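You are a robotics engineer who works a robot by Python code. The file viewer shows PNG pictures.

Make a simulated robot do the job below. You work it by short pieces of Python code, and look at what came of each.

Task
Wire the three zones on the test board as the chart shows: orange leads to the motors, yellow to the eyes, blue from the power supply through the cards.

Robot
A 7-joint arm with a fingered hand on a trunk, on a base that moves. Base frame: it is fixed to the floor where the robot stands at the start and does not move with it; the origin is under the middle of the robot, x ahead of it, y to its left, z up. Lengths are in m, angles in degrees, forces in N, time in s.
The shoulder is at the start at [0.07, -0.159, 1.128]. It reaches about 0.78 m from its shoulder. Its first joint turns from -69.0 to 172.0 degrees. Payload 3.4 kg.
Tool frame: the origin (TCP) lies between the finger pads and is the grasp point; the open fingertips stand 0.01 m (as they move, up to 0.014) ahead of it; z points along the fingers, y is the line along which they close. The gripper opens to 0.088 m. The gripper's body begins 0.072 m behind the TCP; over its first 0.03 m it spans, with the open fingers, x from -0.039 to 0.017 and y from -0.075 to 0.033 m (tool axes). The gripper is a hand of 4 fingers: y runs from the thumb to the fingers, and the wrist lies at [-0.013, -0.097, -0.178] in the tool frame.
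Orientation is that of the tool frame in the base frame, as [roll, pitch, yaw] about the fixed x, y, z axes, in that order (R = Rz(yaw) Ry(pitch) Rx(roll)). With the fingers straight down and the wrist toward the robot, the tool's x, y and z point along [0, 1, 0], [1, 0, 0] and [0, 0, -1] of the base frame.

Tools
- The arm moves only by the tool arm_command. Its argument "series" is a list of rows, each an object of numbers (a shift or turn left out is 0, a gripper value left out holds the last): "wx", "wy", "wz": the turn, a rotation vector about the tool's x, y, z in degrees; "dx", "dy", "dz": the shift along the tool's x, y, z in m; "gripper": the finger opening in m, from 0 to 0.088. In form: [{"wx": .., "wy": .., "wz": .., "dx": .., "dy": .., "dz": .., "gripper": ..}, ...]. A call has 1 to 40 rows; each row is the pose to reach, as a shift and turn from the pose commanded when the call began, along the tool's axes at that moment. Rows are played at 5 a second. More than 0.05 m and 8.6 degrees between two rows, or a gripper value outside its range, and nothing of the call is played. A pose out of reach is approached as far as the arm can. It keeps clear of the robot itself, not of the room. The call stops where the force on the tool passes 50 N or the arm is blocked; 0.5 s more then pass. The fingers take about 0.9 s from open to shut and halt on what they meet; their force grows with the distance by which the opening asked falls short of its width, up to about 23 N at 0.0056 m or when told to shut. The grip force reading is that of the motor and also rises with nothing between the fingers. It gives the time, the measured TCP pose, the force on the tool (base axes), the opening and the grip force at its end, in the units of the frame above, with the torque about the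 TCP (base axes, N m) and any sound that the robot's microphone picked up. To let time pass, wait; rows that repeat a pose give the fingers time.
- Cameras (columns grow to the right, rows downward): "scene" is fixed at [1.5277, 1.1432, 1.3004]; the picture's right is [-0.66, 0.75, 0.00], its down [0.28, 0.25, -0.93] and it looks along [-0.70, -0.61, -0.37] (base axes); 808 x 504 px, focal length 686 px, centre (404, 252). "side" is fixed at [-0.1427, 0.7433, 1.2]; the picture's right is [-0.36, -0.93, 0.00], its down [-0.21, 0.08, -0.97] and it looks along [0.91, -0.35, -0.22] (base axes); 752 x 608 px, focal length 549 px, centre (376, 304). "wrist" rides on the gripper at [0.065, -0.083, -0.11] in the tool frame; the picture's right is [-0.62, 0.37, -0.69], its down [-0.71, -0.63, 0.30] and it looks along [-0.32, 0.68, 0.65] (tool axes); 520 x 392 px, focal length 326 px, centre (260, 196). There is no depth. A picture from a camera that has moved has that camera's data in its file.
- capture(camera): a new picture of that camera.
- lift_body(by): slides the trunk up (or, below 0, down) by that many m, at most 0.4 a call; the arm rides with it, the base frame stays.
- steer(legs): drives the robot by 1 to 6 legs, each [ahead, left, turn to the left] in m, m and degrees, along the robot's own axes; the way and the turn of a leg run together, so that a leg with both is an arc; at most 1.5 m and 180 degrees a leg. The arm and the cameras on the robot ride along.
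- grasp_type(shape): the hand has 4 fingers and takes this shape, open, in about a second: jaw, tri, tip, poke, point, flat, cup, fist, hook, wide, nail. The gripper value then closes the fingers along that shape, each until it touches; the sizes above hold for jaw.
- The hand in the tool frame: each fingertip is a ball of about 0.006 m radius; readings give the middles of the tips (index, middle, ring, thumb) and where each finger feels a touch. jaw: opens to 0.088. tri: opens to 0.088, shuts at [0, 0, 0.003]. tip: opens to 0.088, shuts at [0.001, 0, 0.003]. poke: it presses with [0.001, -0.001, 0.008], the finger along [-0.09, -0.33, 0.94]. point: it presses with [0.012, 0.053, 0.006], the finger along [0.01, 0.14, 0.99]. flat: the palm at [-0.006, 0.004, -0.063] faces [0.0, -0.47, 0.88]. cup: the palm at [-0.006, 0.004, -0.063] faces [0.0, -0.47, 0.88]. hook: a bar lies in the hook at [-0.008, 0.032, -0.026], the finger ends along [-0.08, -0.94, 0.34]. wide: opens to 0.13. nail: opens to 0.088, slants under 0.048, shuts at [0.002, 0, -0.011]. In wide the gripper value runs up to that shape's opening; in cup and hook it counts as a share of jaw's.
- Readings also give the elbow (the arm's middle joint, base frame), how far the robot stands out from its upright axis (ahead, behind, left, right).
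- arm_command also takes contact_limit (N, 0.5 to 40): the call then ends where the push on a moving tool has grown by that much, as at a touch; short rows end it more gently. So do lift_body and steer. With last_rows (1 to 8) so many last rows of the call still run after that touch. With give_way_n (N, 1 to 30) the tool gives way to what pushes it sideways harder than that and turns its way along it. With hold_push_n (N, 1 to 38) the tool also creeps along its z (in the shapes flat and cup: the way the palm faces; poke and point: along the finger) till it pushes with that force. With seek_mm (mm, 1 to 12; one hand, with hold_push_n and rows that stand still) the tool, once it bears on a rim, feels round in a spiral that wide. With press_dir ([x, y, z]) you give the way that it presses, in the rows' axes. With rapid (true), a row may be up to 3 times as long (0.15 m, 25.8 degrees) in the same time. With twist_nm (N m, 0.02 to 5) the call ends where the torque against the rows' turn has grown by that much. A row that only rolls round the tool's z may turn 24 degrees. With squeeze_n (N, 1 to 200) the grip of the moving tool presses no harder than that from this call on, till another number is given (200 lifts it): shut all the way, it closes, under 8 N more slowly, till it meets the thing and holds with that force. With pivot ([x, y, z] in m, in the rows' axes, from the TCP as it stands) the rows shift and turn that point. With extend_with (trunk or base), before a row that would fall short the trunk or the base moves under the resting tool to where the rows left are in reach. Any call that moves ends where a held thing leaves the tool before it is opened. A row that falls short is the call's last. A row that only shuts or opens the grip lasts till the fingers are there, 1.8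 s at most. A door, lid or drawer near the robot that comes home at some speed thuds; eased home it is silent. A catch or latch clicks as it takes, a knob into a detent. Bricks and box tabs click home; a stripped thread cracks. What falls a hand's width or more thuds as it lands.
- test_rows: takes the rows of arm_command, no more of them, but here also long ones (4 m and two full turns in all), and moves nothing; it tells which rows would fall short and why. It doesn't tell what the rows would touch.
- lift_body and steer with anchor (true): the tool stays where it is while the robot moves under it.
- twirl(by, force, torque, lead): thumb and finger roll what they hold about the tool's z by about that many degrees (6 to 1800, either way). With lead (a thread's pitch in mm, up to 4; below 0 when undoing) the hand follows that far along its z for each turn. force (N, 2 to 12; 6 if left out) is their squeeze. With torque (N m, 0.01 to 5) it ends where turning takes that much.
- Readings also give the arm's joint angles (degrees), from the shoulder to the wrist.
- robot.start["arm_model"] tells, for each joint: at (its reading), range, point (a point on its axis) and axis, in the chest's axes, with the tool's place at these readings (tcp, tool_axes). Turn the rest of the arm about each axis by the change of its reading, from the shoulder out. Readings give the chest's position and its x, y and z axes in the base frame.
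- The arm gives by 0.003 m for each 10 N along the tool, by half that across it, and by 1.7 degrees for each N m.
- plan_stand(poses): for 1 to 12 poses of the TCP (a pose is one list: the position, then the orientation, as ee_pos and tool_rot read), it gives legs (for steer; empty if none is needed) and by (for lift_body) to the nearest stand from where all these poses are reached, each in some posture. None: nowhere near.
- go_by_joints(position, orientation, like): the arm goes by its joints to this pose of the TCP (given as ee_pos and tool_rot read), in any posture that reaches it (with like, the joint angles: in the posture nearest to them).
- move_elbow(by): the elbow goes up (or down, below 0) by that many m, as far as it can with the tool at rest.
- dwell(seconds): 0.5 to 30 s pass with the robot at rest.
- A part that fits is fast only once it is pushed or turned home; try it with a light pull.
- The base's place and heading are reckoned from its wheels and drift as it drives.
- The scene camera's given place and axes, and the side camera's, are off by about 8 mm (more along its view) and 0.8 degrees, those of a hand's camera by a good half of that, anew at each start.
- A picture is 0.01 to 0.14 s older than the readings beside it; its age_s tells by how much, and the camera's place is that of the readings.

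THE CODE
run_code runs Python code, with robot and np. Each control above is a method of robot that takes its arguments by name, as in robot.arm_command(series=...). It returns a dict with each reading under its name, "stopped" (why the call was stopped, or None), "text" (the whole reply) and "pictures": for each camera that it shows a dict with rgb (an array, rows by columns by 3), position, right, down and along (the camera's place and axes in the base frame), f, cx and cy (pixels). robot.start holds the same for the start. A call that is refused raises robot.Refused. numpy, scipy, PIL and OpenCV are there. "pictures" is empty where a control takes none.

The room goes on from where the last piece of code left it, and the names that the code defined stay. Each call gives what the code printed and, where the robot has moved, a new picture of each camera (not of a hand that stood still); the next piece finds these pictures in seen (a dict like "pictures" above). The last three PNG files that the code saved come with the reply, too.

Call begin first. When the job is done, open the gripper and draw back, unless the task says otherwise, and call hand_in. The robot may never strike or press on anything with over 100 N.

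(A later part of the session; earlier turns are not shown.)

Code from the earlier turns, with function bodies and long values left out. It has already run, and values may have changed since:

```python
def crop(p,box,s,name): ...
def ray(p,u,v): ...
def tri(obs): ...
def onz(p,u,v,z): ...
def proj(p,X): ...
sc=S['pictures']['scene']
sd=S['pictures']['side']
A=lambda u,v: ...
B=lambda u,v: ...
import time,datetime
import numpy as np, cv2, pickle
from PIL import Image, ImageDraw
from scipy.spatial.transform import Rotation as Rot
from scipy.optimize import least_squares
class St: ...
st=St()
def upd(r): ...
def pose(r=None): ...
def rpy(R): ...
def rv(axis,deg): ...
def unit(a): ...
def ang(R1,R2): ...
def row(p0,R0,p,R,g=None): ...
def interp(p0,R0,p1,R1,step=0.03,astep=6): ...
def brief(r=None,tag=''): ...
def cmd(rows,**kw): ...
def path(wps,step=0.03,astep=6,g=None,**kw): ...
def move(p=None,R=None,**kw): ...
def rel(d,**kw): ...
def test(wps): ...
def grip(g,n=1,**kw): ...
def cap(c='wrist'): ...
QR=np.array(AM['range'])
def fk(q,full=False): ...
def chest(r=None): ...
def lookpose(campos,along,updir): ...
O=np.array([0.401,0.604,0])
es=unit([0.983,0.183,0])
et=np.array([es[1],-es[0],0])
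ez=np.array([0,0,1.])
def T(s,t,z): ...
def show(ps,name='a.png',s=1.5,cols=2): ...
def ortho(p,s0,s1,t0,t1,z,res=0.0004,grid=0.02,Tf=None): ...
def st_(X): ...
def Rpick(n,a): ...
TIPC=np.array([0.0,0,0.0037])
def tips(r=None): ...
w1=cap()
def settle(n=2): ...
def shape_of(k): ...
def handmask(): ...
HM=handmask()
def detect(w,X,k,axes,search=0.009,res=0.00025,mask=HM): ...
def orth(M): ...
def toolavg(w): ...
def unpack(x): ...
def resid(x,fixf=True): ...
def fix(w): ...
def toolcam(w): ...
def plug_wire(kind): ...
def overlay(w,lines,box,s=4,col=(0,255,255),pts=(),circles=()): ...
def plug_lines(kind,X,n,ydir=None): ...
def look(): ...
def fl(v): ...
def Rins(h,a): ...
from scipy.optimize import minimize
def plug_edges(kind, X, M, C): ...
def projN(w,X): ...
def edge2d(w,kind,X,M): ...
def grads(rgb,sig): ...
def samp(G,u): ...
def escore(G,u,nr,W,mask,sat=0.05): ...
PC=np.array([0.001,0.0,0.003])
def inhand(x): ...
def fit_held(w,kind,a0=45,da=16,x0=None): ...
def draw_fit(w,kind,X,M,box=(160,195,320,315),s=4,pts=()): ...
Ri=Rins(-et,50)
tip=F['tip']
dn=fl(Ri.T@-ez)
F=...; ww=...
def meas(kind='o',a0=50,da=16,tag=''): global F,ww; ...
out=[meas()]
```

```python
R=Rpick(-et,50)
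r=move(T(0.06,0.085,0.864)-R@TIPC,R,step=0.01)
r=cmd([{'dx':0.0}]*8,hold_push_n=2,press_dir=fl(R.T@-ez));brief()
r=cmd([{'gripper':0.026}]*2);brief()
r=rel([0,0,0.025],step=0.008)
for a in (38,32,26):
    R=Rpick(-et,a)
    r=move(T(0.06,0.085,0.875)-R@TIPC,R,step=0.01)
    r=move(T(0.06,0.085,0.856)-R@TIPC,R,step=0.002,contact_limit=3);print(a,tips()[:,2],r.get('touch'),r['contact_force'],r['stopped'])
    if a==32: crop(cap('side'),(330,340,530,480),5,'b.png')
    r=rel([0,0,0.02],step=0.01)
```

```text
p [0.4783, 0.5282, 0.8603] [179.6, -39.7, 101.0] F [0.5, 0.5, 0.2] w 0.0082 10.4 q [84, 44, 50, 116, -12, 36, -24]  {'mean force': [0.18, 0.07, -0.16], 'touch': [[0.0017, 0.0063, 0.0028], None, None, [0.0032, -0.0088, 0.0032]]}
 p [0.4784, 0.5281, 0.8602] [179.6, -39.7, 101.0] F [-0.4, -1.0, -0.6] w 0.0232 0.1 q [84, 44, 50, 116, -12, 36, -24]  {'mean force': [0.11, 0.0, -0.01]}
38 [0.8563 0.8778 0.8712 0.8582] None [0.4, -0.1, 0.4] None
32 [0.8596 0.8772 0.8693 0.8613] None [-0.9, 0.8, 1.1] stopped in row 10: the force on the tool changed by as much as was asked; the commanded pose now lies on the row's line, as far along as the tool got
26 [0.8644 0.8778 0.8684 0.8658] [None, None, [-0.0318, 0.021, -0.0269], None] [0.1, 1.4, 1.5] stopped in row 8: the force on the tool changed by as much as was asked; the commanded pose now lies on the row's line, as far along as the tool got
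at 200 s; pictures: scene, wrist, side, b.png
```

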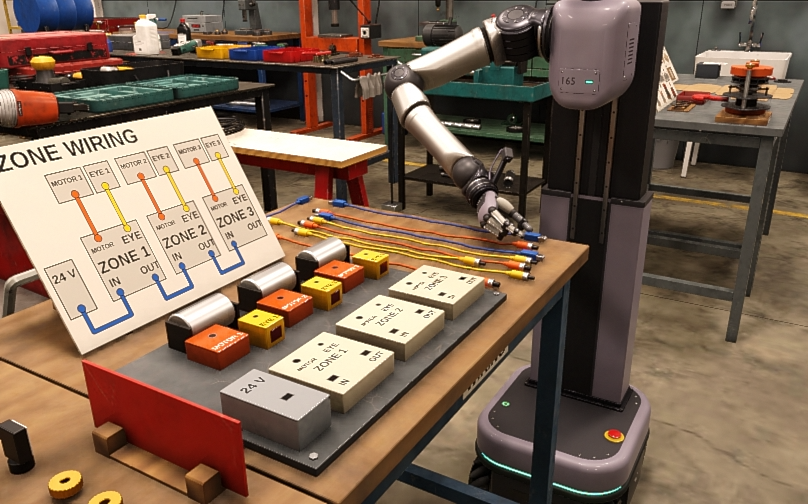

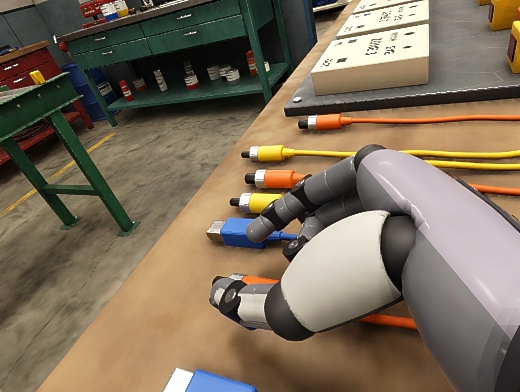

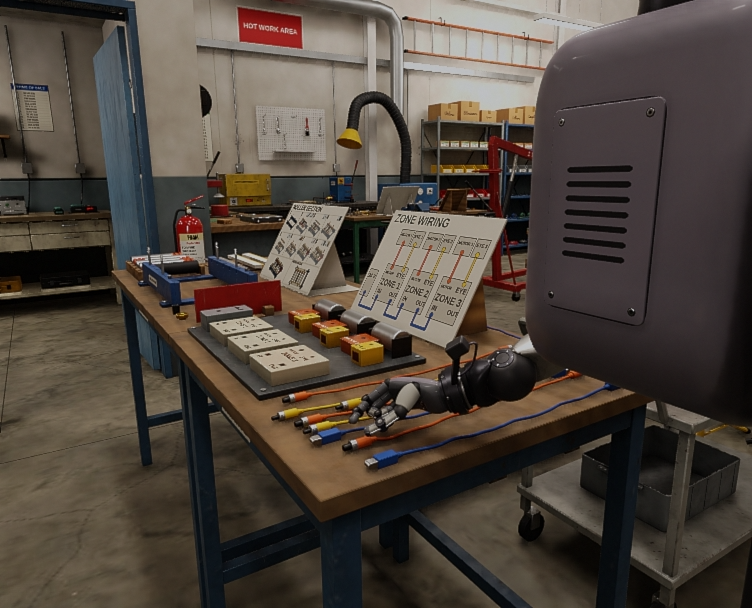

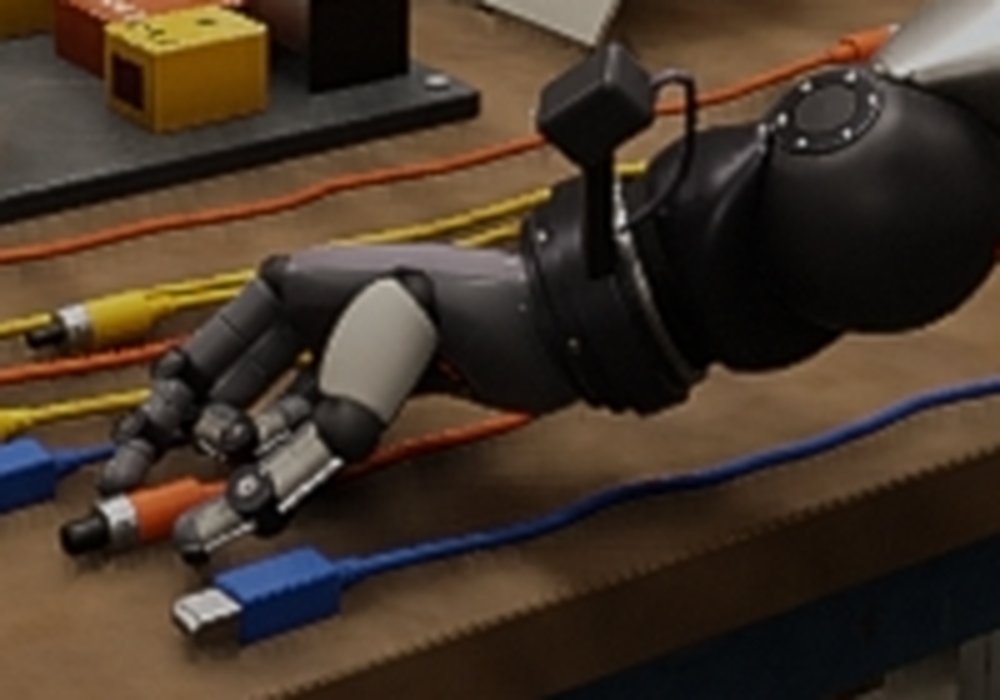

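```python
r=path([(T(0.07,0.12,0.95),Rpick(-et,45)),(T(0.10,0.20,1.05),Rpick(-et,90))]);brief()
lib3=r'''
def ik(p,R,q0,iters=60,qref=None):
    # p,R in the chest frame
    q=np.array(q0,float)
    lo,hi=QR[:,0]+3,QR[:,1]-3
    for it in range(iters):
        pp,RR,pts,axs=fk(q,True)
        e=np.r_[p-pp,0.3*Rot.from_matrix(R@RR.T).as_rotvec()]
        J=np.r_[np.cross(axs,pp-pts).T,0.3*axs.T]
        Ji=J.T@np.linalg.inv(J@J.T+4e-4*np.eye(6))
        dq=Ji@e
        m=(q-(lo+hi)/2)/((hi-lo)/2);g=-m**5*0.25
        if it<iters-8: dq+=(np.eye(7)-Ji@J)@g
        dq=np.degrees(dq);dq*=min(1,20/max(abs(dq).max(),1e-9))
        q=np.clip(q+dq,lo,hi)
    pp,RR,pts,axs=fk(q,True)
    return q,np.linalg.norm(np.r_[p-pp,0.3*Rot.from_matrix(R@RR.T).as_rotvec()]),pts
def margin(q): return float(np.min(np.minimum(q-QR[:,0],QR[:,1]-q)))
'''
open('lib3.py','w').write(lib3);exec(lib3)
KP={'pick.26':(T(0.26,0.07,0.86),Rpick(-et,40)),'pick.10':(T(0.10,0.06,0.86),Rpick(-et,40)),
'M1':(T(0.663,0.278,0.91),Rins(-et,46)),'24V':(T(0.735,0.09,0.92),Rins(-et,46)),'cM1':(T(0.658,0.141,0.91),Rins(-et,46)),'E3':(T(0.333,0.26,0.91),Rins(-et,46)),'IN3':(T(0.40,0.08,0.91),Rins(-et,46)),
'p2-s':(T(0.36,0.2,0.87),Rpick(-es,40)),'p2-s-t':(T(0.36,0.12,0.90),Rpick(-es-et,40)),'p2-t':(T(0.40,0.08,0.90),Rpick(-et,40))}
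seeds=[[110,10,20,90,0,0,0],[90,50,50,100,-15,30,-20],[110,-5,35,100,70,80,-75],[90,60,0,80,-70,-60,60],[90,60,0,80,90,-60,-90]]
def evalstand(sb,tb,hd,zc=1.21,keys=None):
    Rb=rv(ez,hd+10.55);c=T(sb,tb,zc);o={}
    for k,(p,R) in KP.items():
        best=(-1,None)
        for s_ in seeds:
            q,e,pts=ik(Rb.T@(p-c),Rb.T@R,s_,iters=30)
            if e<0.002 and pts[3,2]+zc>1.0 and margin(q)>best[0]: best=(margin(q),q)
        o[k]=best
    return o
t0=time.time()
print(list(KP))
for hd,tb in [(-20,-0.31),(-45,-0.32),(-70,-0.31),(-90,-0.27)]:
    for sb in (0.15,0.3,0.45,0.6):
        o=evalstand(sb,tb,hd);print(hd,sb,[int(v[0]) for v in o.values()])
print(time.time()-t0)
```

```text
p [0.5352, 0.4241, 1.0536] [-180.0, -0.1, 100.7] F [-0.6, 0.3, -0.2] w 0.0262 0.1 q [159, -2, 8, 127, 51, 8, -44]  
['pick.26', 'pick.10', 'M1', '24V', 'cM1', 'E3', 'IN3', 'p2-s', 'p2-s-t', 'p2-t']
-20 0.15 [47, 35, 42, 29, 37, 23, -1, -1, 22, 52]
-20 0.3 [35, 22, 48, 35, 25, 23, -1, 22, 29, 41]
-20 0.45 [22, -1, 29, 6, 4, 22, 4, 34, 30, 29]
-20 0.6 [-1, -1, 26, -1, -1, 13, -1, 27, 24, 18]
-45 0.15 [56, 46, -1, -1, 16, 33, 15, -1, -1, 61]
-45 0.3 [47, 31, 35, 24, 32, 26, -1, -1, 22, 52]
-45 0.45 [31, -1, 41, 21, 15, 34, -1, 27, 25, 40]
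-45 0.6 [-1, -1, 30, -1, 3, 33, 18, 27, 22, 26]
-70 0.15 [54, 47, -1, -1, -1, 33, 24, -1, -1, 35]
-70 0.3 [46, 33, 12, -1, 14, 34, 6, -1, 6, 53]
-70 0.45 [32, 7, 30, 21, 29, 36, -1, 4, 17, 44]
-70 0.6 [6, -1, 40, 10, 11, 47, 11, 19, 17, 29]
-90 0.15 [35, 47, -1, -1, -1, 29, 10, -1, -1, 5]
-90 0.3 [46, 35, -1, -1, -1, 35, 11, -1, -1, 38]
-90 0.45 [34, 12, 23, 6, 16, 36, -1, -1, 13, 43]
-90 0.6 [12, -1, 31, 16, 16, 49, 8, 13, 11, 31]
15.874751091003418
at 203 s; pictures: scene, wrist, side
```

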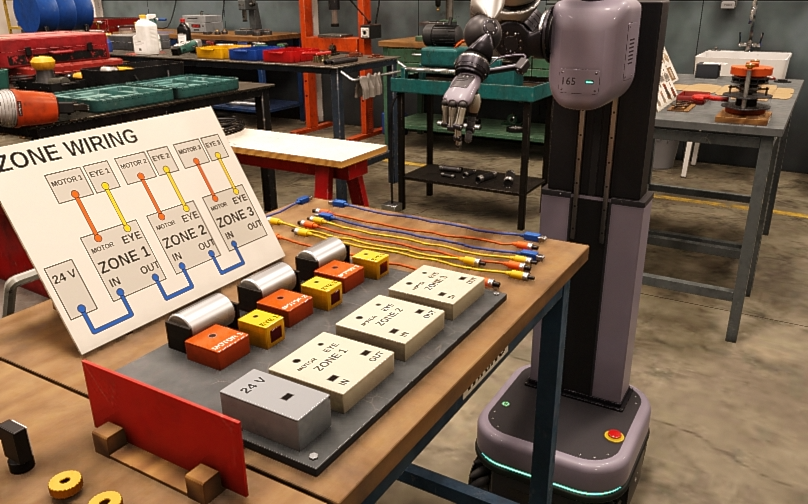

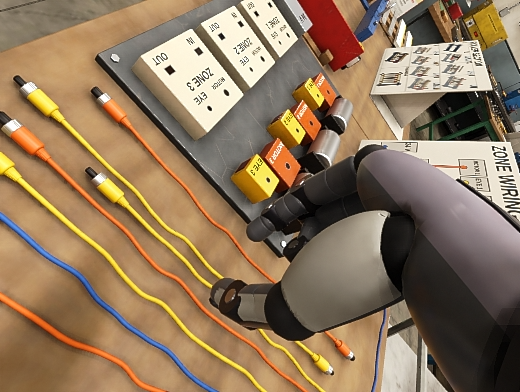

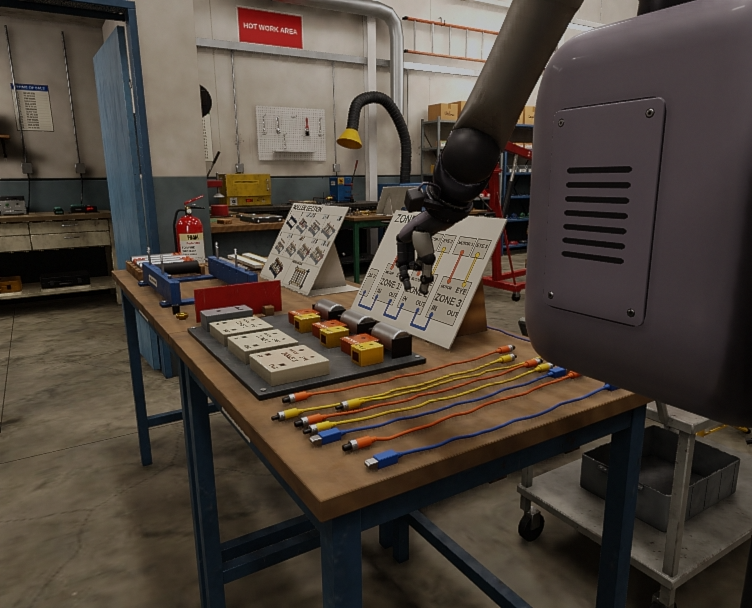

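```python
print([st_(onz(fix(w1),u,v,0)) for u,v in [(52,152),(237,66),(50,28)]])
def basest():
    x,y,h=st.r['robot x, y, heading'];b=st_([x,y,0]);return b[0],b[1],h-np.degrees(np.arctan2(es[1],es[0]))
def drive(sb,tb,hd,**kw):
    x,y,h=st.r['robot x, y, heading'];d=T(sb,tb,0)-np.array([x,y,0]);d=rv(ez,-h)@d
    dh=hd-basest()[2]
    legs=[]
    if np.hypot(d[0],d[1])>0.004: legs.append([float(d[0]),float(d[1]),0.])
    if abs(dh)>0.7: legs.append([0.,0.,float(dh)])
    r=upd(robot.steer(legs=legs,**kw));print('base',np.round(basest(),3),r['stopped']);return r
print(basest())
drive(-0.37,-0.42,1)
drive(0.28,-0.42,-35)
brief()
```

```text
[array([ 0.8421, -1.3066,  0.    ]), array([ 2.2707, -0.9651,  0.    ]), array([ 2.2488, -2.8297, -0.    ])]
(np.float64(-0.36737338070871367), np.float64(0.10473222592235185), np.float64(1.0542656369237058))
base [-0.375 -0.417  1.754] None
base [  0.275  -0.414 -32.846] None
 p [0.9911, 0.7891, 1.0524] [-180.0, -0.1, 66.7] F [-0.4, -0.8, -0.8] w 0.0262 0.1 q [159, -2, 8, 127, 51, 8, -44]
at 212 s; pictures: scene, wrist, side
```

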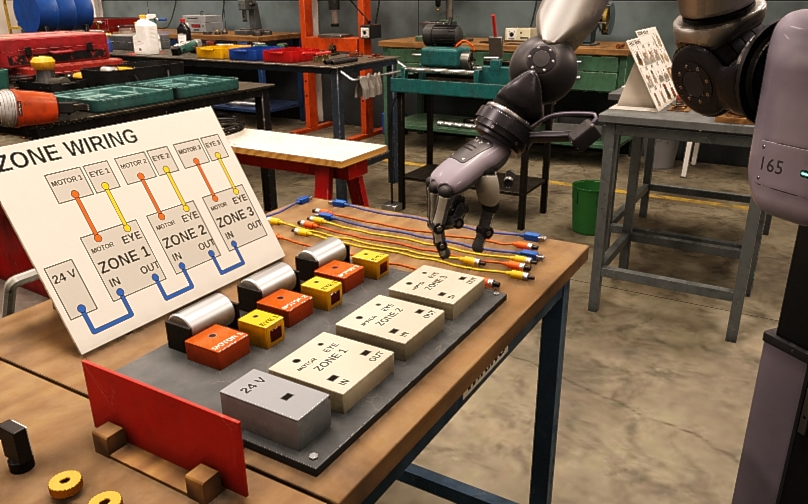

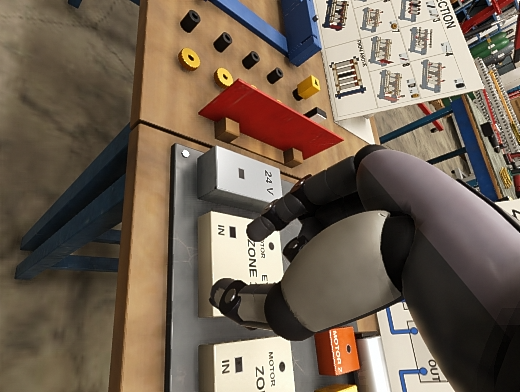

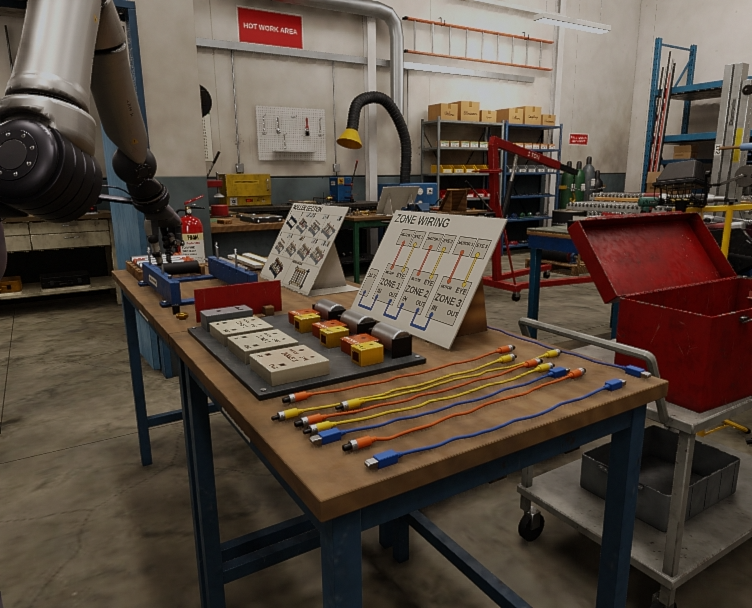

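```python
LM={}
for i,zn in enumerate([3,2,1]):
    d=0.135*i
    LM['cM%d'%zn]=(0.388+d,0.143,0.890);LM['cE%d'%zn]=(0.340+d,0.143,0.890);LM['IN%d'%zn]=(0.398+d,0.081,0.890);LM['OUT%d'%zn]=(0.330+d,0.081,0.890)
    LM['M%d'%zn]=(0.392+d,0.2795,0.8903);LM['E%d'%zn]=(0.330+d,0.261,0.896)
def setframe(ds,dt,dth,c=(0.5,0.15)):
    # the board point c is really at c+(ds,dt) of the present frame, turned by dth (deg, about up)
    global O,es,et
    X=T(c[0]+ds,c[1]+dt,0);es=rv(ez,dth)@es;et=np.cross(es,ez);O=X-c[0]*es-c[1]*et
def viewpose(c,tg,a):
    al=unit(T(*tg)-T(*c));up=rv(al,-a)@unit(es-al*(al@es));return lookpose(T(*c),al,up)
TV=[]
for c,tg,a in [((0.50,0.10,1.16),(0.60,0.22,0.89),70),((0.54,0.16,1.14),(0.64,0.28,0.89),70),((0.38,0.16,1.14),(0.46,0.28,0.89),70),((0.28,0.16,1.14),(0.34,0.28,0.89),70)]:
    pp,RR=viewpose(c,tg,a);tx=test([(pp,RR)]);print(st_(pp),tx[:80])
    if tx.startswith('every'):
        move(pp,RR);settle();brief();TV.append(look())
show(TV,s=1.3)
```

```text
[0.5346 0.1811 1.0358] every row is in reach
fingertips at the last pose, as now bent (base frame): [[0
 p [0.9603, 0.5246, 1.0364] [-141.6, 10.2, 126.0] F [-0.1, 0.9, 0.5] w 0.0262 0.0 q [129, 8, -21, 73, 10, -48, -83]  {'mean force': [0.28, 0.12, -0.07]}
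[0.5775 0.2444 1.0188] every row is in reach
fingertips at the last pose, as now bent (base frame): [[1
 p [1.0146, 0.4672, 1.0192] [-141.5, 12.1, 126.6] F [0.4, -0.9, 0.2] w 0.0262 0.1 q [107, 14, -18, 32, 10, -63, -80]  {'mean force': [0.24, -0.13, -0.02]}
[0.4079 0.2453 1.0169] every row is in reach
fingertips at the last pose, as now bent (base frame): [[0
 p [0.8461, 0.4364, 1.017] [-138.2, 10.6, 125.6] F [-0.3, 0.5, 0.0] w 0.0262 0.0 q [132, 21, -29, 77, 6, -42, -95]  {'mean force': [-0.18, 0.31, 0.24]}
[0.2978 0.246  1.0155] every row is in reach
fingertips at the last pose, as now bent (base frame): [[0
 p [0.7409, 0.4163, 1.0173] [-135.6, 9.2, 124.7] F [-0.8, 0.6, -0.8] w 0.0262 0.1 q [141, 28, -38, 86, 1, -37, -102]  {'mean force': [0.13, 0.38, 0.18]}
at 222 s; pictures: scene, wrist, side, a.png
```

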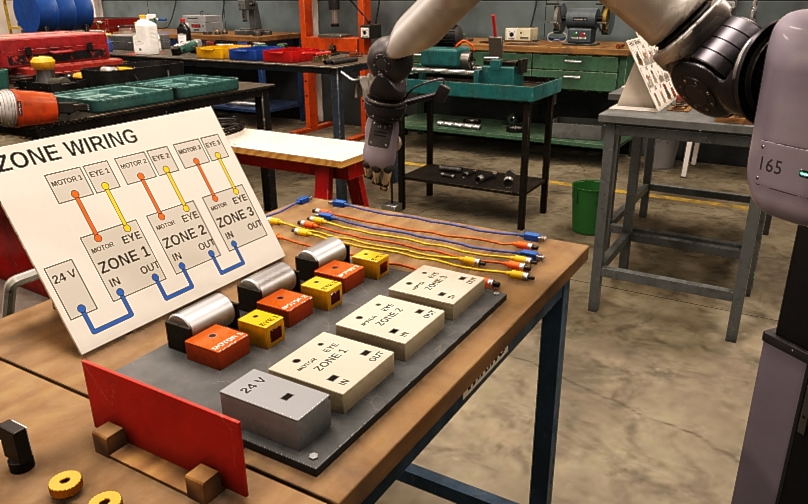

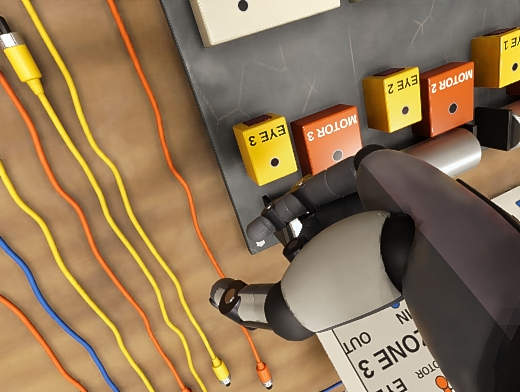

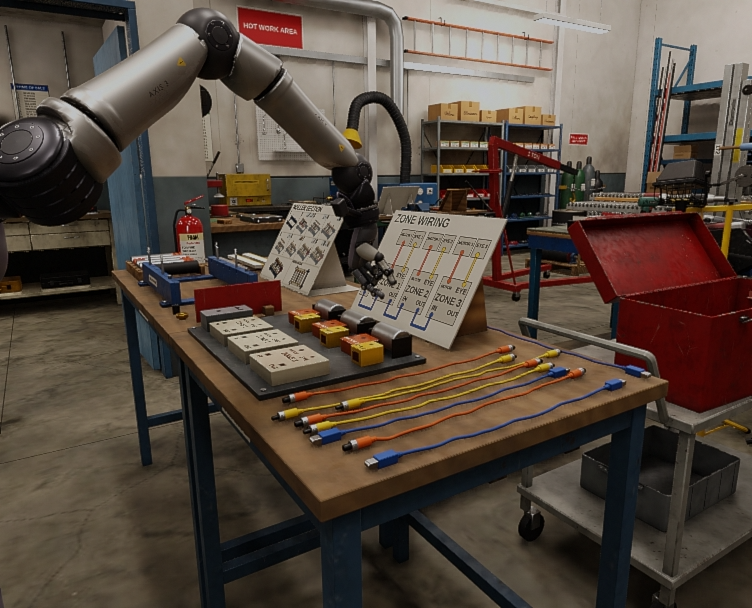

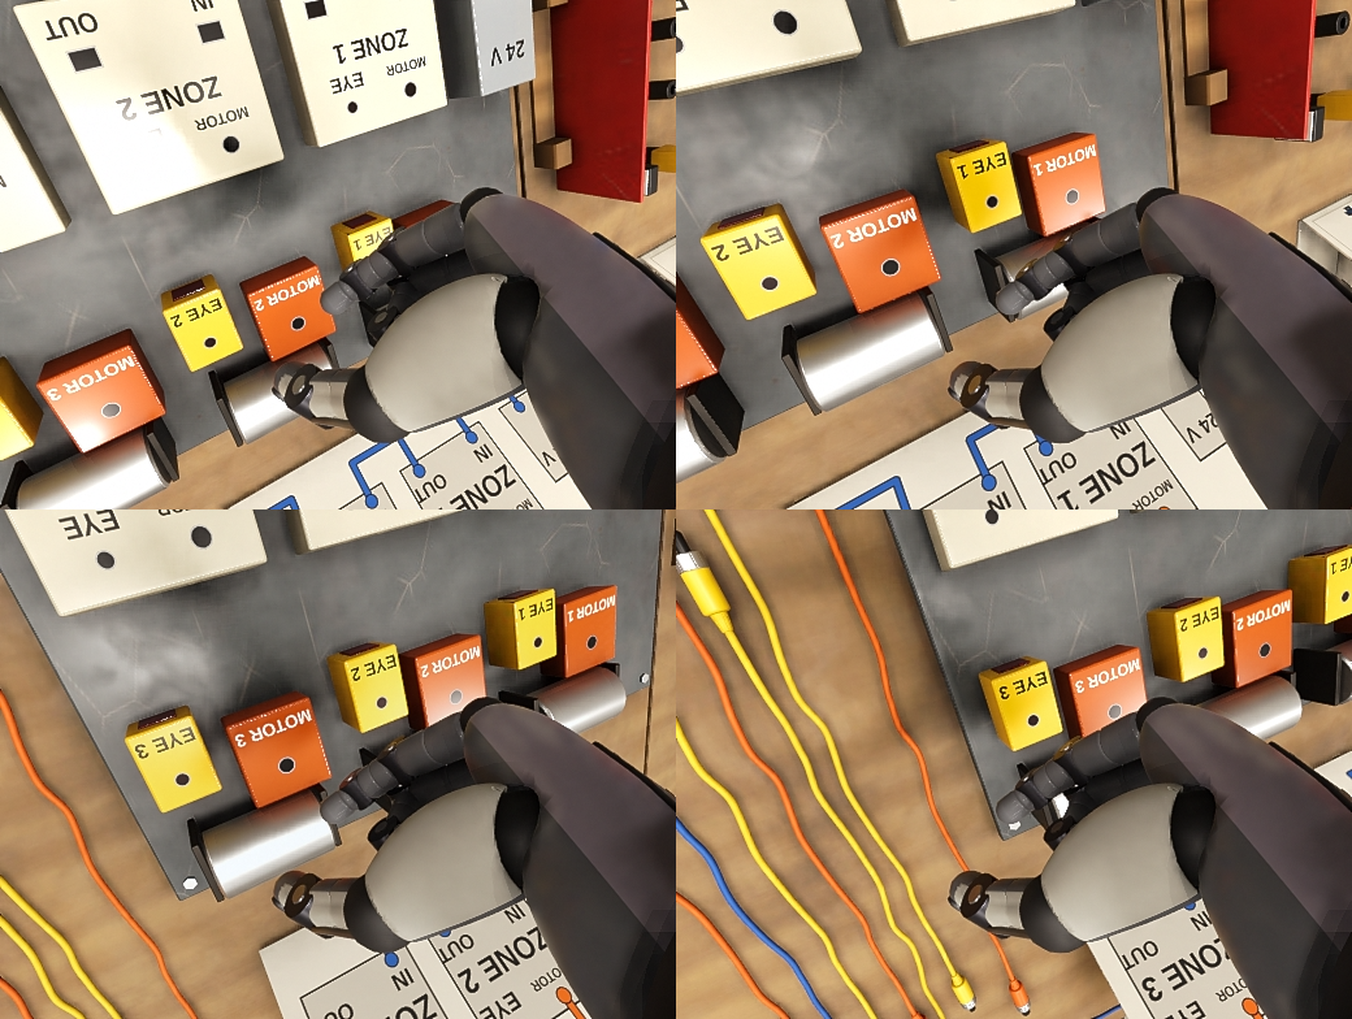

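```python
def fitframe(pairs,verbose=True):
    A=np.array([a[:2] for a,b in pairs]);B=np.array([b[:2] for a,b in pairs])
    c=A.mean(0)
    def f(x):
        th=x[2];Rm=np.array([[np.cos(th),np.sin(th)],[-np.sin(th),np.cos(th)]])   # (s,t) is left-handed about up
        return np.r_[(((A-c)@Rm.T+c+x[:2])-B).ravel()/0.0006,x[2]/0.03]
    o=least_squares(f,np.zeros(3),loss='soft_l1');x=o.x
    if verbose: print('frame shift mm',np.round(x[:2]*1000,1),'deg',round(np.degrees(x[2]),2),'n',len(A),'rms mm',round(np.sqrt(np.mean(o.fun[:-1]**2))*0.6,2))
    setframe(x[0],x[1],np.degrees(x[2]),c)
w=TV[2]
fitframe([(np.array(LM[k]),st_(onz(w,u/1.3,(v-510)/1.3,LM[k][2]))) for k,u,v in [('E3',181,779),('M1',591,642),('cE3',105,560),('M3',286,765)]])
def sockpairs(ws,search=0.006,thr=0.8,skip=()):
    pr=[]
    for w in ws:
        for k,v in LM.items():
            if k in skip or np.linalg.norm(T(*v)-w['position'])>0.42: continue
            o=detect(w,T(*v),k,(es,et),search=search)
            if o and o[1]>thr: pr.append((np.array(v),st_(o[2]),k))
    return pr
pr=sockpairs(TV);fitframe([p[:2] for p in pr]);print(basest())
for c,tg,a in [((0.56,0.04,1.14),(0.70,0.16,0.89),60),((0.62,0.02,1.10),(0.72,0.16,0.89),60),((0.42,0.04,1.13),(0.52,0.17,0.89),60),((0.28,0.04,1.13),(0.38,0.17,0.89),60)]:
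    pp,RR=viewpose(c,tg,a);tx=test([(pp,RR)]);print(st_(pp),tx[:80])
    if tx.startswith('every'):
        move(pp,RR);settle();TV.append(look())
pr=sockpairs(TV);fitframe([p[:2] for p in pr])
pr=sockpairs(TV)
for k in LM:
    d=np.array([p[1]-p[0] for p in pr if p[2]==k]);print(k,len(d),np.round(d.mean(0)[:2]*1000,1) if len(d) else '')
Image.fromarray(np.vstack([ortho(TV[i],0.58,0.84,0.02,0.18,0.90,res=0.0004,grid=0.01) for i in (4,5)])).save('a.png')
```

```text
frame shift mm [ 30.6 -17.7] deg 3.01 n 4 rms mm 0.56
frame shift mm [-0.   0.5] deg 0.1 n 23 rms mm 0.45
(np.float64(0.27910543569159085), np.float64(-0.4060571414812522), np.float64(-35.95178010174155))
[0.6114 0.1202 1.0211] every row is in reach
fingertips at the last pose, as now bent (base frame): [[1
[0.6584 0.1183 0.9901] every row is in reach
fingertips at the last pose, as now bent (base frame): [[1
[0.4546 0.1283 1.0107] every row is in reach
fingertips at the last pose, as now bent (base frame): [[0
[0.3146 0.1283 1.0107] every row is in reach
fingertips at the last pose, as now bent (base frame): [[0
frame shift mm [-0.1 -0.2] deg 0.07 n 55 rms mm 0.39
cM3 3 [ 0.2 -0. ]
cE3 3 [ 0.3 -0.1]
IN3 2 [-0.1  0.2]
OUT3 1 [ 0.2 -0.1]
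M3 3 [0.1 0.1]
E3 2 [ 0.6 -0.3]
cM2 5 [-0.  0.]
cE2 2 [-0.  -0.1]
IN2 3 [-0.1  0. ]
OUT2 3 [-0. -0.]
M2 3 [0.  0.3]
E2 4 [ 0.2 -0. ]
cM1 4 [-0.3 -0.1]
cE1 4 [-0.2 -0.1]
IN1 3 [-0.1 -0. ]
OUT1 4 [-0.1 -0. ]
M1 2 [-0.3  0.9]
E1 4 [-0.1  0.1]
at 232 s; pictures: scene, wrist, side, a.png
```

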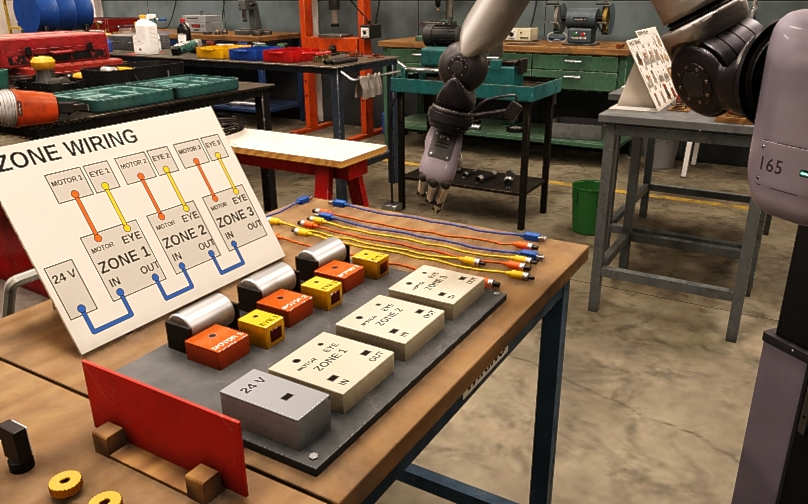

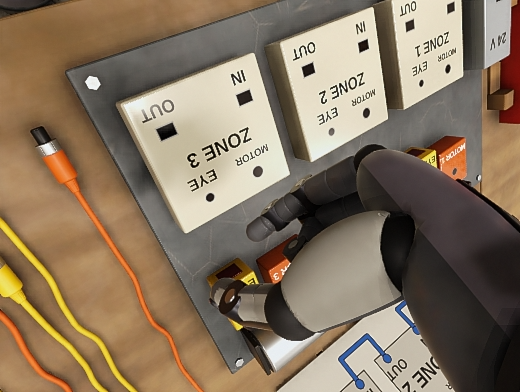

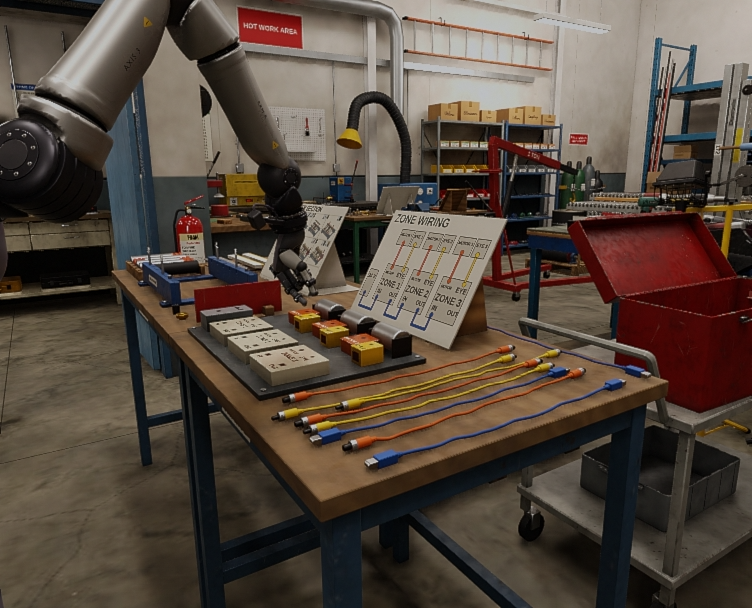

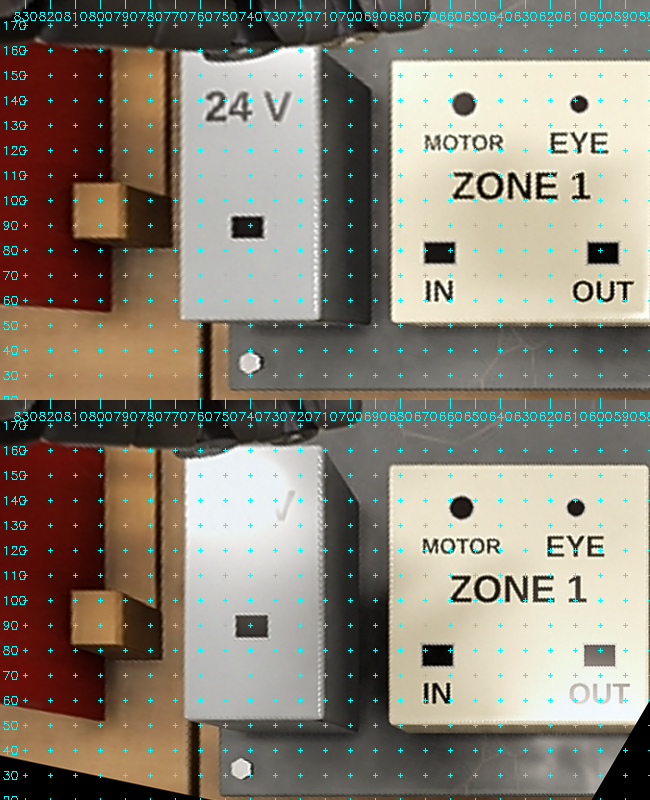

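```python
ob=[]
for w in TV:
    o=detect(w,T(0.739,0.090,0.902),'24V',(es,et),search=0.008)
    if o and o[1]>0.8: ob.append((w,*o[0]))
x,e=tri(ob);print(len(ob),st_(x),e)
LM['24V']=tuple(st_(x))
PATCH={}
for i,zn in enumerate([3,2,1]):
    d=0.135*i
    PATCH['tM%d'%zn]=(0.388+d,0.127,0.890,0.020,0.007);PATCH['tE%d'%zn]=(0.340+d,0.127,0.890,0.016,0.007);PATCH['tZ%d'%zn]=(0.364+d,0.109,0.890,0.033,0.008)
    PATCH['tI%d'%zn]=(0.398+d,0.0655,0.890,0.011,0.008);PATCH['tO%d'%zn]=(0.330+d,0.0655,0.890,0.016,0.008)
    PATCH['bM%d'%zn]=(0.392+d,0.2535,0.8903,0.026,0.007);PATCH['bE%d'%zn]=(0.330+d,0.237,0.896,0.018,0.007)
PATCH['t24']=(0.738,0.137,LM['24V'][2],0.021,0.010)
PRES=0.0004
def patchimg(w,P,ext=0.0):
    gs=np.arange(-round((P[3]+ext)/PRES),round((P[3]+ext)/PRES)+1)*PRES;gt=np.arange(-round((P[4]+ext)/PRES),round((P[4]+ext)/PRES)+1)*PRES
    G=T(*P[:3])+gs[None,:,None]*es+gt[:,None,None]*et-w['position'];d=G@w['along']
    if d.min()<0.03: return None,None
    u=(w['cx']+w['f']*(G@w['right'])/d-0.5).astype(np.float32);v=(w['cy']+w['f']*(G@w['down'])/d-0.5).astype(np.float32)
    ok=cv2.remap((1-HM).astype(np.float32) if w['rgb'].shape[1]==520 else np.ones(w['rgb'].shape[:2],np.float32),u,v,cv2.INTER_NEAREST,borderValue=0)
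    return cv2.remap(w['rgb'][...,1].astype(np.float32),u,v,cv2.INTER_LINEAR,borderMode=cv2.BORDER_REPLICATE),ok
TPL={}
for k,P in PATCH.items():
    L=[]
    for w in TV:
        im,ok=patchimg(w,P)
        if im is not None and ok.min()>0 and np.linalg.norm(T(*P[:3])-w['position'])<0.40: L.append((im-im.mean())/im.std())
    if L: TPL[k]=np.median(L,0).astype(np.float32)
    else: print('none',k)
canvas=np.zeros((260,1300),np.uint8);x=y=0
for k,t_ in TPL.items():
    if x+t_.shape[1]>1300: x=0;y+=60
    canvas[y:y+t_.shape[0],x:x+t_.shape[1]]=np.clip(150+50*t_[::-1,::-1],0,255);x+=t_.shape[1]+5
Image.fromarray(canvas).save('a.png')
def patchpairs(ws,search=0.005,thr=0.75,maxd=0.42):
    pr=[]
    for w in ws:
        for k,tm in TPL.items():
            P=PATCH[k]
            if np.linalg.norm(T(*P[:3])-w['position'])>maxd: continue
            im,ok=patchimg(w,P,search)
            if im is None: continue
            sc_=cv2.matchTemplate(cv2.GaussianBlur(im,(0,0),1.2),cv2.GaussianBlur(tm,(0,0),1.6),cv2.TM_CCOEFF_NORMED);j,i=np.unravel_index(np.argmax(sc_),sc_.shape)
            if sc_[j,i]<thr or not(0<i<sc_.shape[1]-1 and 0<j<sc_.shape[0]-1) or ok[j:j+tm.shape[0],i:i+tm.shape[1]].mean()<0.9: continue
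            di=0.5*(sc_[j,i-1]-sc_[j,i+1])/(sc_[j,i-1]-2*sc_[j,i]+sc_[j,i+1]);dj=0.5*(sc_[j-1,i]-sc_[j+1,i])/(sc_[j-1,i]-2*sc_[j,i]+sc_[j+1,i])
            a=np.array(P[:3]);pr.append((a,a+np.array([(i+di-(sc_.shape[1]-1)/2)*PRES,(j+dj-(sc_.shape[0]-1)/2)*PRES,0]),k))
    return pr
pr=patchpairs(TV);d=np.array([p[1]-p[0] for p in pr]);print(len(pr),d.mean(0),d.std(0))
# fixed cameras: pose in board coordinates
def fixcal(p,man):
    X=np.array([T(*(LM[k] if isinstance(k,str) else k)) for k,u,v in man]);uv=np.array([(u,v) for k,u,v in man],float)
    K=np.array([[p['f'],0,p['cx']],[0,p['f'],p['cy']],[0,0,1]])
    ok,rvec,tvec=cv2.solvePnP(X,uv,K,None,flags=cv2.SOLVEPNP_SQPNP);rvec,tvec=cv2.solvePnPRefineLM(X,uv,K,None,rvec,tvec)
    Rm=cv2.Rodrigues(rvec)[0].T;c=-Rm@tvec.ravel()
    w=dict(rgb=p['rgb'],position=c,right=Rm[:,0],down=Rm[:,1],along=Rm[:,2],f=p['f'],cx=p['cx'],cy=p['cy'])
    print('res',np.round(projN(w,X)-uv,1).ravel(),st_(c))
    Bm=np.array([es,et,ez]).T
    return dict(c=st_(c),R=Bm.T@Rm,f=p['f'],cx=p['cx'],cy=p['cy'])
a_=lambda k,u,v:(k,130+u/3,170+v/3);b_=lambda k,u,v:(k,170+u/3,280+v/3)
FC={'scene':fixcal(sc,[a_('24V',472,680),a_('IN1',608,624),a_('OUT1',707,549),a_('cM1',499,573),a_('cE1',572,523),a_('IN2',791,483),a_('OUT2',868,425),a_('cM2',688,443),a_('cE2',745,404),a_('IN3',935,372),a_('OUT3',997,325),a_('cM3',837,340),a_('cE3',883,308),a_('M1',247,497),a_('E1',376,439),a_('M2',452,384),a_('E2',559,336),a_('M3',614,293),a_('E3',710,252)]),
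'side':fixcal(sd,[b_('24V',147,93),b_('OUT3',333,254),b_('cE3',429,230),b_('cM3',393,210),b_('IN3',299,234),b_('E3',601,192),b_('M3',581,170),b_('OUT2',257,196),b_('IN2',221,171),b_('OUT1',167,129+12)][:8])}
print(st_(sc['position']),st_(sd['position']))
```

```text
3 [0.7387 0.089  0.9023] [0.0007, 0.0005, 0.0003]
61 [ 0.     -0.0001  0.    ] [0.0004 0.0003 0.    ]
res [-0.2 -0.1  0.1  0.2 -0.2 -0.   0.1 -0.1 -0.1 -0.   0.2  0.1  0.1 -0.3 -0.1  0.  -0.1 -0.   0.2  0.1  0.1 -0.1  0.1  0.1  0.1  0.2  0.2  0.   0.1
  0.2 -0.2 -0.1  0.   0.1  0.5 -0.3 -0.8  0.1] [ 1.2162 -0.3471  1.3107]
res [ 0.3  0.1  1.2  1.2 -0.7  0.6  0.4  0.4 -1.5 -2.6  0.6 -0.5 -0.6  0.1  0.2  0.8] [-0.5275 -0.242   1.2174]
[ 1.2049 -0.2647  1.3004] [-0.5127 -0.2723  1.2   ]
at 232 s; pictures: a.png
```

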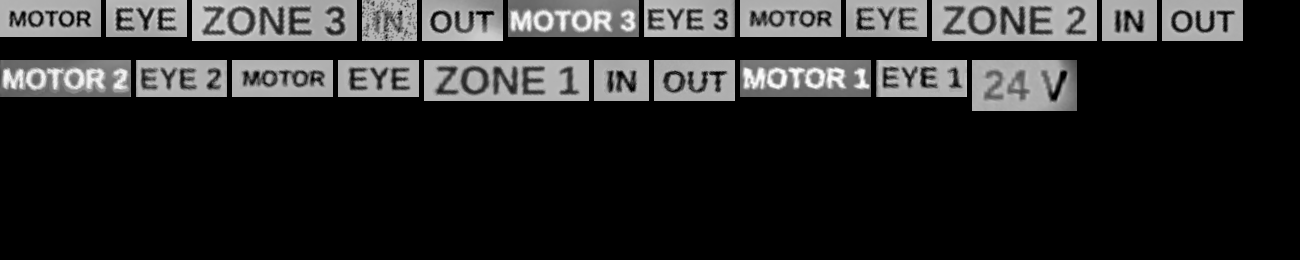

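```python
TPL['tI3']=TPL['tI2'].copy()
def fcam(name,p=None):
    p=p or robot.capture(camera=name)['pictures'][name];c=FC[name];Rm=np.array([es,et,ez]).T@c['R']
    return dict(rgb=p['rgb'],position=T(*c['c']),right=Rm[:,0],down=Rm[:,1],along=Rm[:,2],f=c['f'],cx=c['cx'],cy=c['cy'])
s0=fcam('scene',sc)
ex=[(tuple(st_(onz(s0,130+a[0]/3,170+a[1]/3,z))),170+b[0]/3,280+b[1]/3) for a,b,z in [((1099,370),(280,328),0.862),((551,857),(70,143),0.862),((1207,198),(648,536),0.857),((628,99),(1333,314),0.857),((520,90),(1392,272),0.857)]]
print(np.array([e[0] for e in ex]))
FC['side']=fixcal(sd,[b_('24V',147,93),b_('OUT3',333,254),b_('cE3',429,230),b_('cM3',393,210),b_('IN3',299,234),b_('M3',581,170),b_('OUT2',257,196),b_('IN2',221,171)]+ex)
lib4=r'''
def cur():
    return st.C
def sync(alpha=1.0):
    p,R=pose()
    if alpha>=1: st.C=(p,R)
    else:
        c,Rc=st.C;st.C=(c+alpha*(p-c),Rc@Rot.from_rotvec(alpha*Rot.from_matrix(Rc.T@R).as_rotvec()).as_matrix())
def short(r): return any(k.startswith('out of reach') for k in r)
def path(wps,step=0.03,astep=6,g=None,hold=0,**kw):
    p0,R0=cur();P=[];a,Ra=p0,R0
    for p,R in wps:
        p=a if p is None else np.array(p,float);R=Ra if R is None else R
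        P+=interp(a,Ra,p,R,step,astep);a,Ra=p,R
    P+=[P[-1]]*hold
    while P:
        ch,P=P[:40],P[40:]
        r=cmd([row(p0,R0,p,R,g) for p,R in ch],**kw)
        if r['stopped'] or short(r) or 'hold_push_n' in kw:
            sync()
            if r['stopped'] or short(r):
                if 'contact_limit' not in kw or short(r): brief(r,'!!')
                break
        else:
            st.C=ch[-1]
            if not P and np.linalg.norm(pose()[0]-st.C[0])>0.006: print('off by',pose()[0]-st.C[0])
            elif not P and np.linalg.norm(r['contact_force'])<2.5: sync(0.15)
        p0,R0=cur()
    return r
def rel(d,**kw):
    p,R=cur();return move(p+np.array(d,float),R,**kw)
def test(wps):
    p0,R0=cur()
    t=robot.test_rows(series=[row(p0,R0,np.array(p,float),R) for p,R in wps])['text']
    return 'ok' if t.startswith('every') else t.split('fingertips')[0][:400]
def push(n,rows=6,g=None,**kw):
    p,R=cur();r=cmd([{'dx':0.0} if g is None else {'gripper':g}]*rows,hold_push_n=n,press_dir=fl(R.T@-ez),**kw);sync();return r
def dirn(deg): return np.cos(np.radians(deg))*es+np.sin(np.radians(deg))*et
def Mlie(n):
    y=np.cross(n,ez);y=unit(y);return np.array([np.cross(y,n),y,n]).T
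def fit_lying(w,kind,s,t,zs,deg,rng_=0.008,da=12,free=False):
    # (s,t): the middle of the plug's body, zs: the surface it lies on, deg: the nose's direction from +s toward +t
    mask=cv2.GaussianBlur(HM.astype(np.float32),(0,0),1) if w['rgb'].shape[1]==520 else None
    def XM(x):
        n=dirn(x[2]);n=unit(n+ez*np.tan(np.radians(x[3])))
        M=Mlie(n)@rv([0,0,1],x[5])
        return T(x[0]*1e-3,x[1]*1e-3,zs+0.0071+x[4]*1e-3)+0.016*n,M
    def cost(x,G):
        u,nr,W=edge2d(w,kind,*XM(x));return -escore(G,u,nr,W,mask)+0.5*((x[3]/(8 if free else 1))**2+(x[4]/(5 if free else 0.3))**2+(x[5]/(30 if free else 2))**2)
    G2=grads(w['rgb'],1.6);G1=grads(w['rgb'],0.7);g=np.arange(-rng_,rng_+1e-6,0.002)
    C=[np.array([(s+a)*1e3,(t+b)*1e3,deg+c,0,0,0]) for a in g for b in g for c in np.arange(-da,da+1,6)]
    C.sort(key=lambda x:cost(x,G2));res=[]
    for x in C[:4]:
        for G,sc in((G2,1),(G1,0.4)):
            o=minimize(cost,x,args=(G,),method='Nelder-Mead',options=dict(initial_simplex=np.vstack([x,x+np.diag([1,1,3,1,.4,2])*sc]),xatol=0.05,fatol=0.02,maxfev=400));x=o.x
        res.append((o.fun,x))
    res.sort(key=lambda a:a[0]);x=res[0][1];X,M=XM(x)
    u=proj(w,X-0.01*M[:,2]);box=(int(u[0])-60,int(u[1])-50,int(u[0])+60,int(u[1])+50)
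    print('lying',np.round(x,1),'score',round(-res[0][0]))
    return dict(X=X,M=M,n=M[:,2],x=x,score=-res[0][0],kind=kind,im=draw_fit(w,kind,X,M,box,4))
def hover_pose(s,t,zs,deg,a=40,back=0.035,up=0.035):
    n=dirn(deg);R=Rpick(n,a);return T(s,t,zs+0.007+up)-back*n-R@TIPC,R
def pick(L,a=40,along=0.016,side=0.0,op=0.026,lift=0.025):
    n=unit(L['n']*[1,1,0]);R=Rpick(n,a);c=L['X']-along*L['n']+side*R[:,1]
    grip(op)
    r=path([(c-R@TIPC+0.022*ez,R)],step=0.012)
    r=path([(c-R@TIPC+0.0025*ez,R)],step=0.004,contact_limit=5)
    if r['stopped']: brief(r,'early touch');print(tips());return False
    r=push(3,9);print('down',np.round(tips()[[0,3],2]-c[2],4),r.get('mean force'),[None if t_ is None else np.round(t_,3).tolist() for t_ in r.get('touch',[])])
    r=push(3,4,g=0.0,squeeze_n=6)
    r=cmd([{'gripper':0.0}]*3,squeeze_n=14);print('held',r['gripper_width'],r['gripper_force'],r.get('touch'))
    r=rel([0,0,lift],step=0.006)
    if r['stopped']: return False
    r=cmd([{'gripper':0.0}]*3,squeeze_n=30);print('lifted',r['gripper_width'],r['gripper_force'],r.get('touch'))
    return bool(r.get('touch')) and r['gripper_width']>0.004
'''
open('lib4.py','w').write(lib4);exec(lib4);sync()
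Image.fromarray(ortho(TV[-1],0.16,0.34,0.0,0.16,0.857,res=0.0004,grid=0.02)).save('b.png')
hp=hover_pose(0.258,0.075,0.85,-90,a=43,up=0.06)
print(test([(T(0.25,0.15,1.02),Rpick(-et,80)),hp]))
print(test([(T(0.25,0.15,1.02),Rpick(-et,80)),hp,(T(0.25,-0.05,1.05),Rpick(-et,80)),(T(0.45,0.12,1.1),Rins(-et,0)),(T(0.662,0.28,0.95),Rins(-et,46)),(T(0.662,0.28,0.905),Rins(-et,46))]))
```

```text
[[0.2987 0.0364 0.862 ]
 [0.7635 0.0367 0.862 ]
 [0.0048 0.0889 0.857 ]
 [0.0081 0.5506 0.857 ]
 [0.0292 0.6376 0.857 ]]
res [-0.2  0.1  0.8 -0.1 -1.2  0.  -0.1 -0.1 -2.  -3.7 -1.2  1.  -0.3 -0.   0.3  0.1  1.3  1.4  1.7  0.9  0.6  0.5 -0.1 -0.3  0.3  0.3] [-0.5301 -0.2504  1.2054]
ok
ok
at 232 s; pictures: scene, wrist, side, b.png
```

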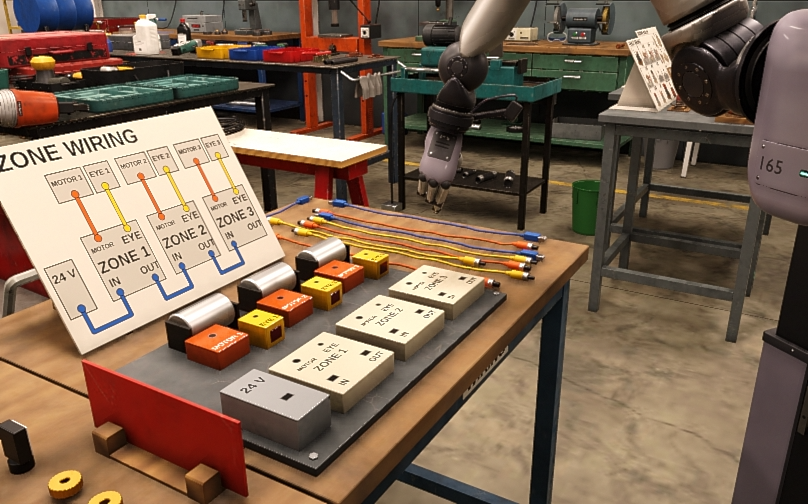

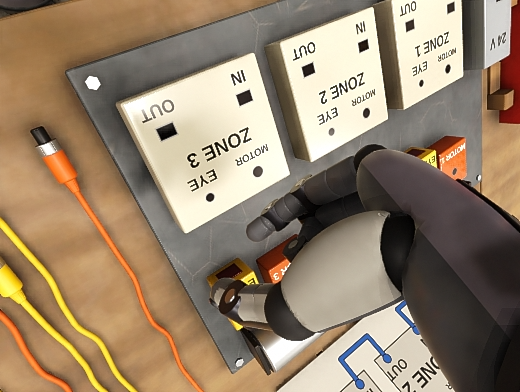

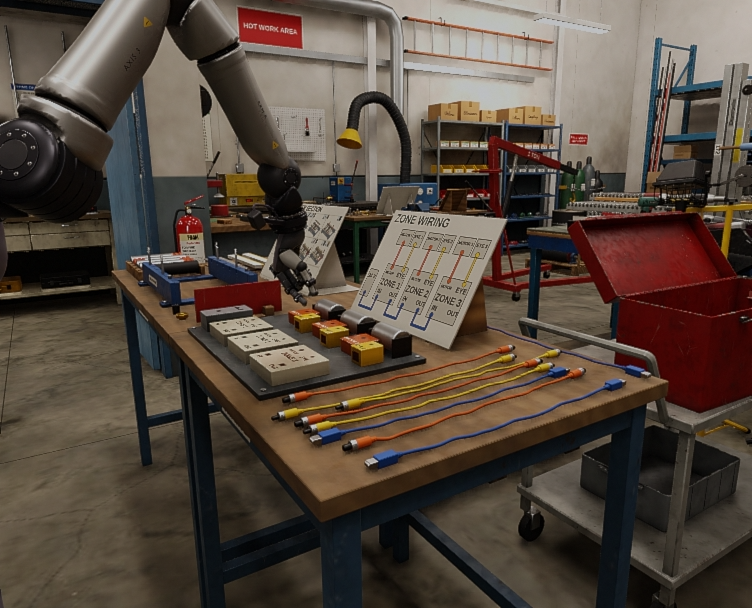

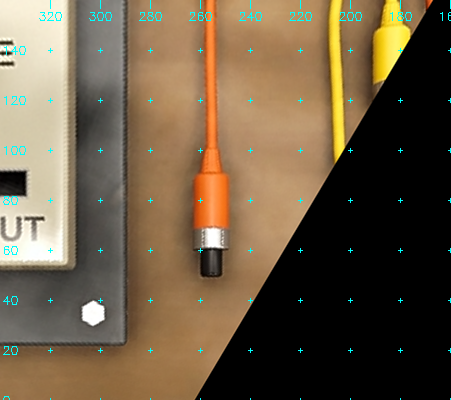

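```python
L=fit_lying(TV[-1],'o',0.256,0.077,0.85,-90);ims=[L['im']]
hp=hover_pose(0.256,0.077,0.85,-90,a=43,up=0.055)
r=path([(T(0.25,0.15,1.02),Rpick(-et,80)),hp],hold=2);brief()
w=look();L=fit_lying(w,'o',0.256,0.077,0.85,-90);ims.append(L['im']);show(ims,s=1)
```

```text
lying [255.7  75.8 -89.6   2.1   0.    0. ] score 79
 p [0.693, 0.5486, 0.9166] [179.7, -47.1, 103.7] F [0.4, -0.5, -0.3] w 0.0262 0.0 q [111, 66, -13, 57, 24, -92, -94]  {'mean force': [0.38, 0.15, -0.18]}
lying [256.2  75.3 -91.3   1.2   0.    0.1] score 86
at 236 s; pictures: scene, wrist, side, a.png
```

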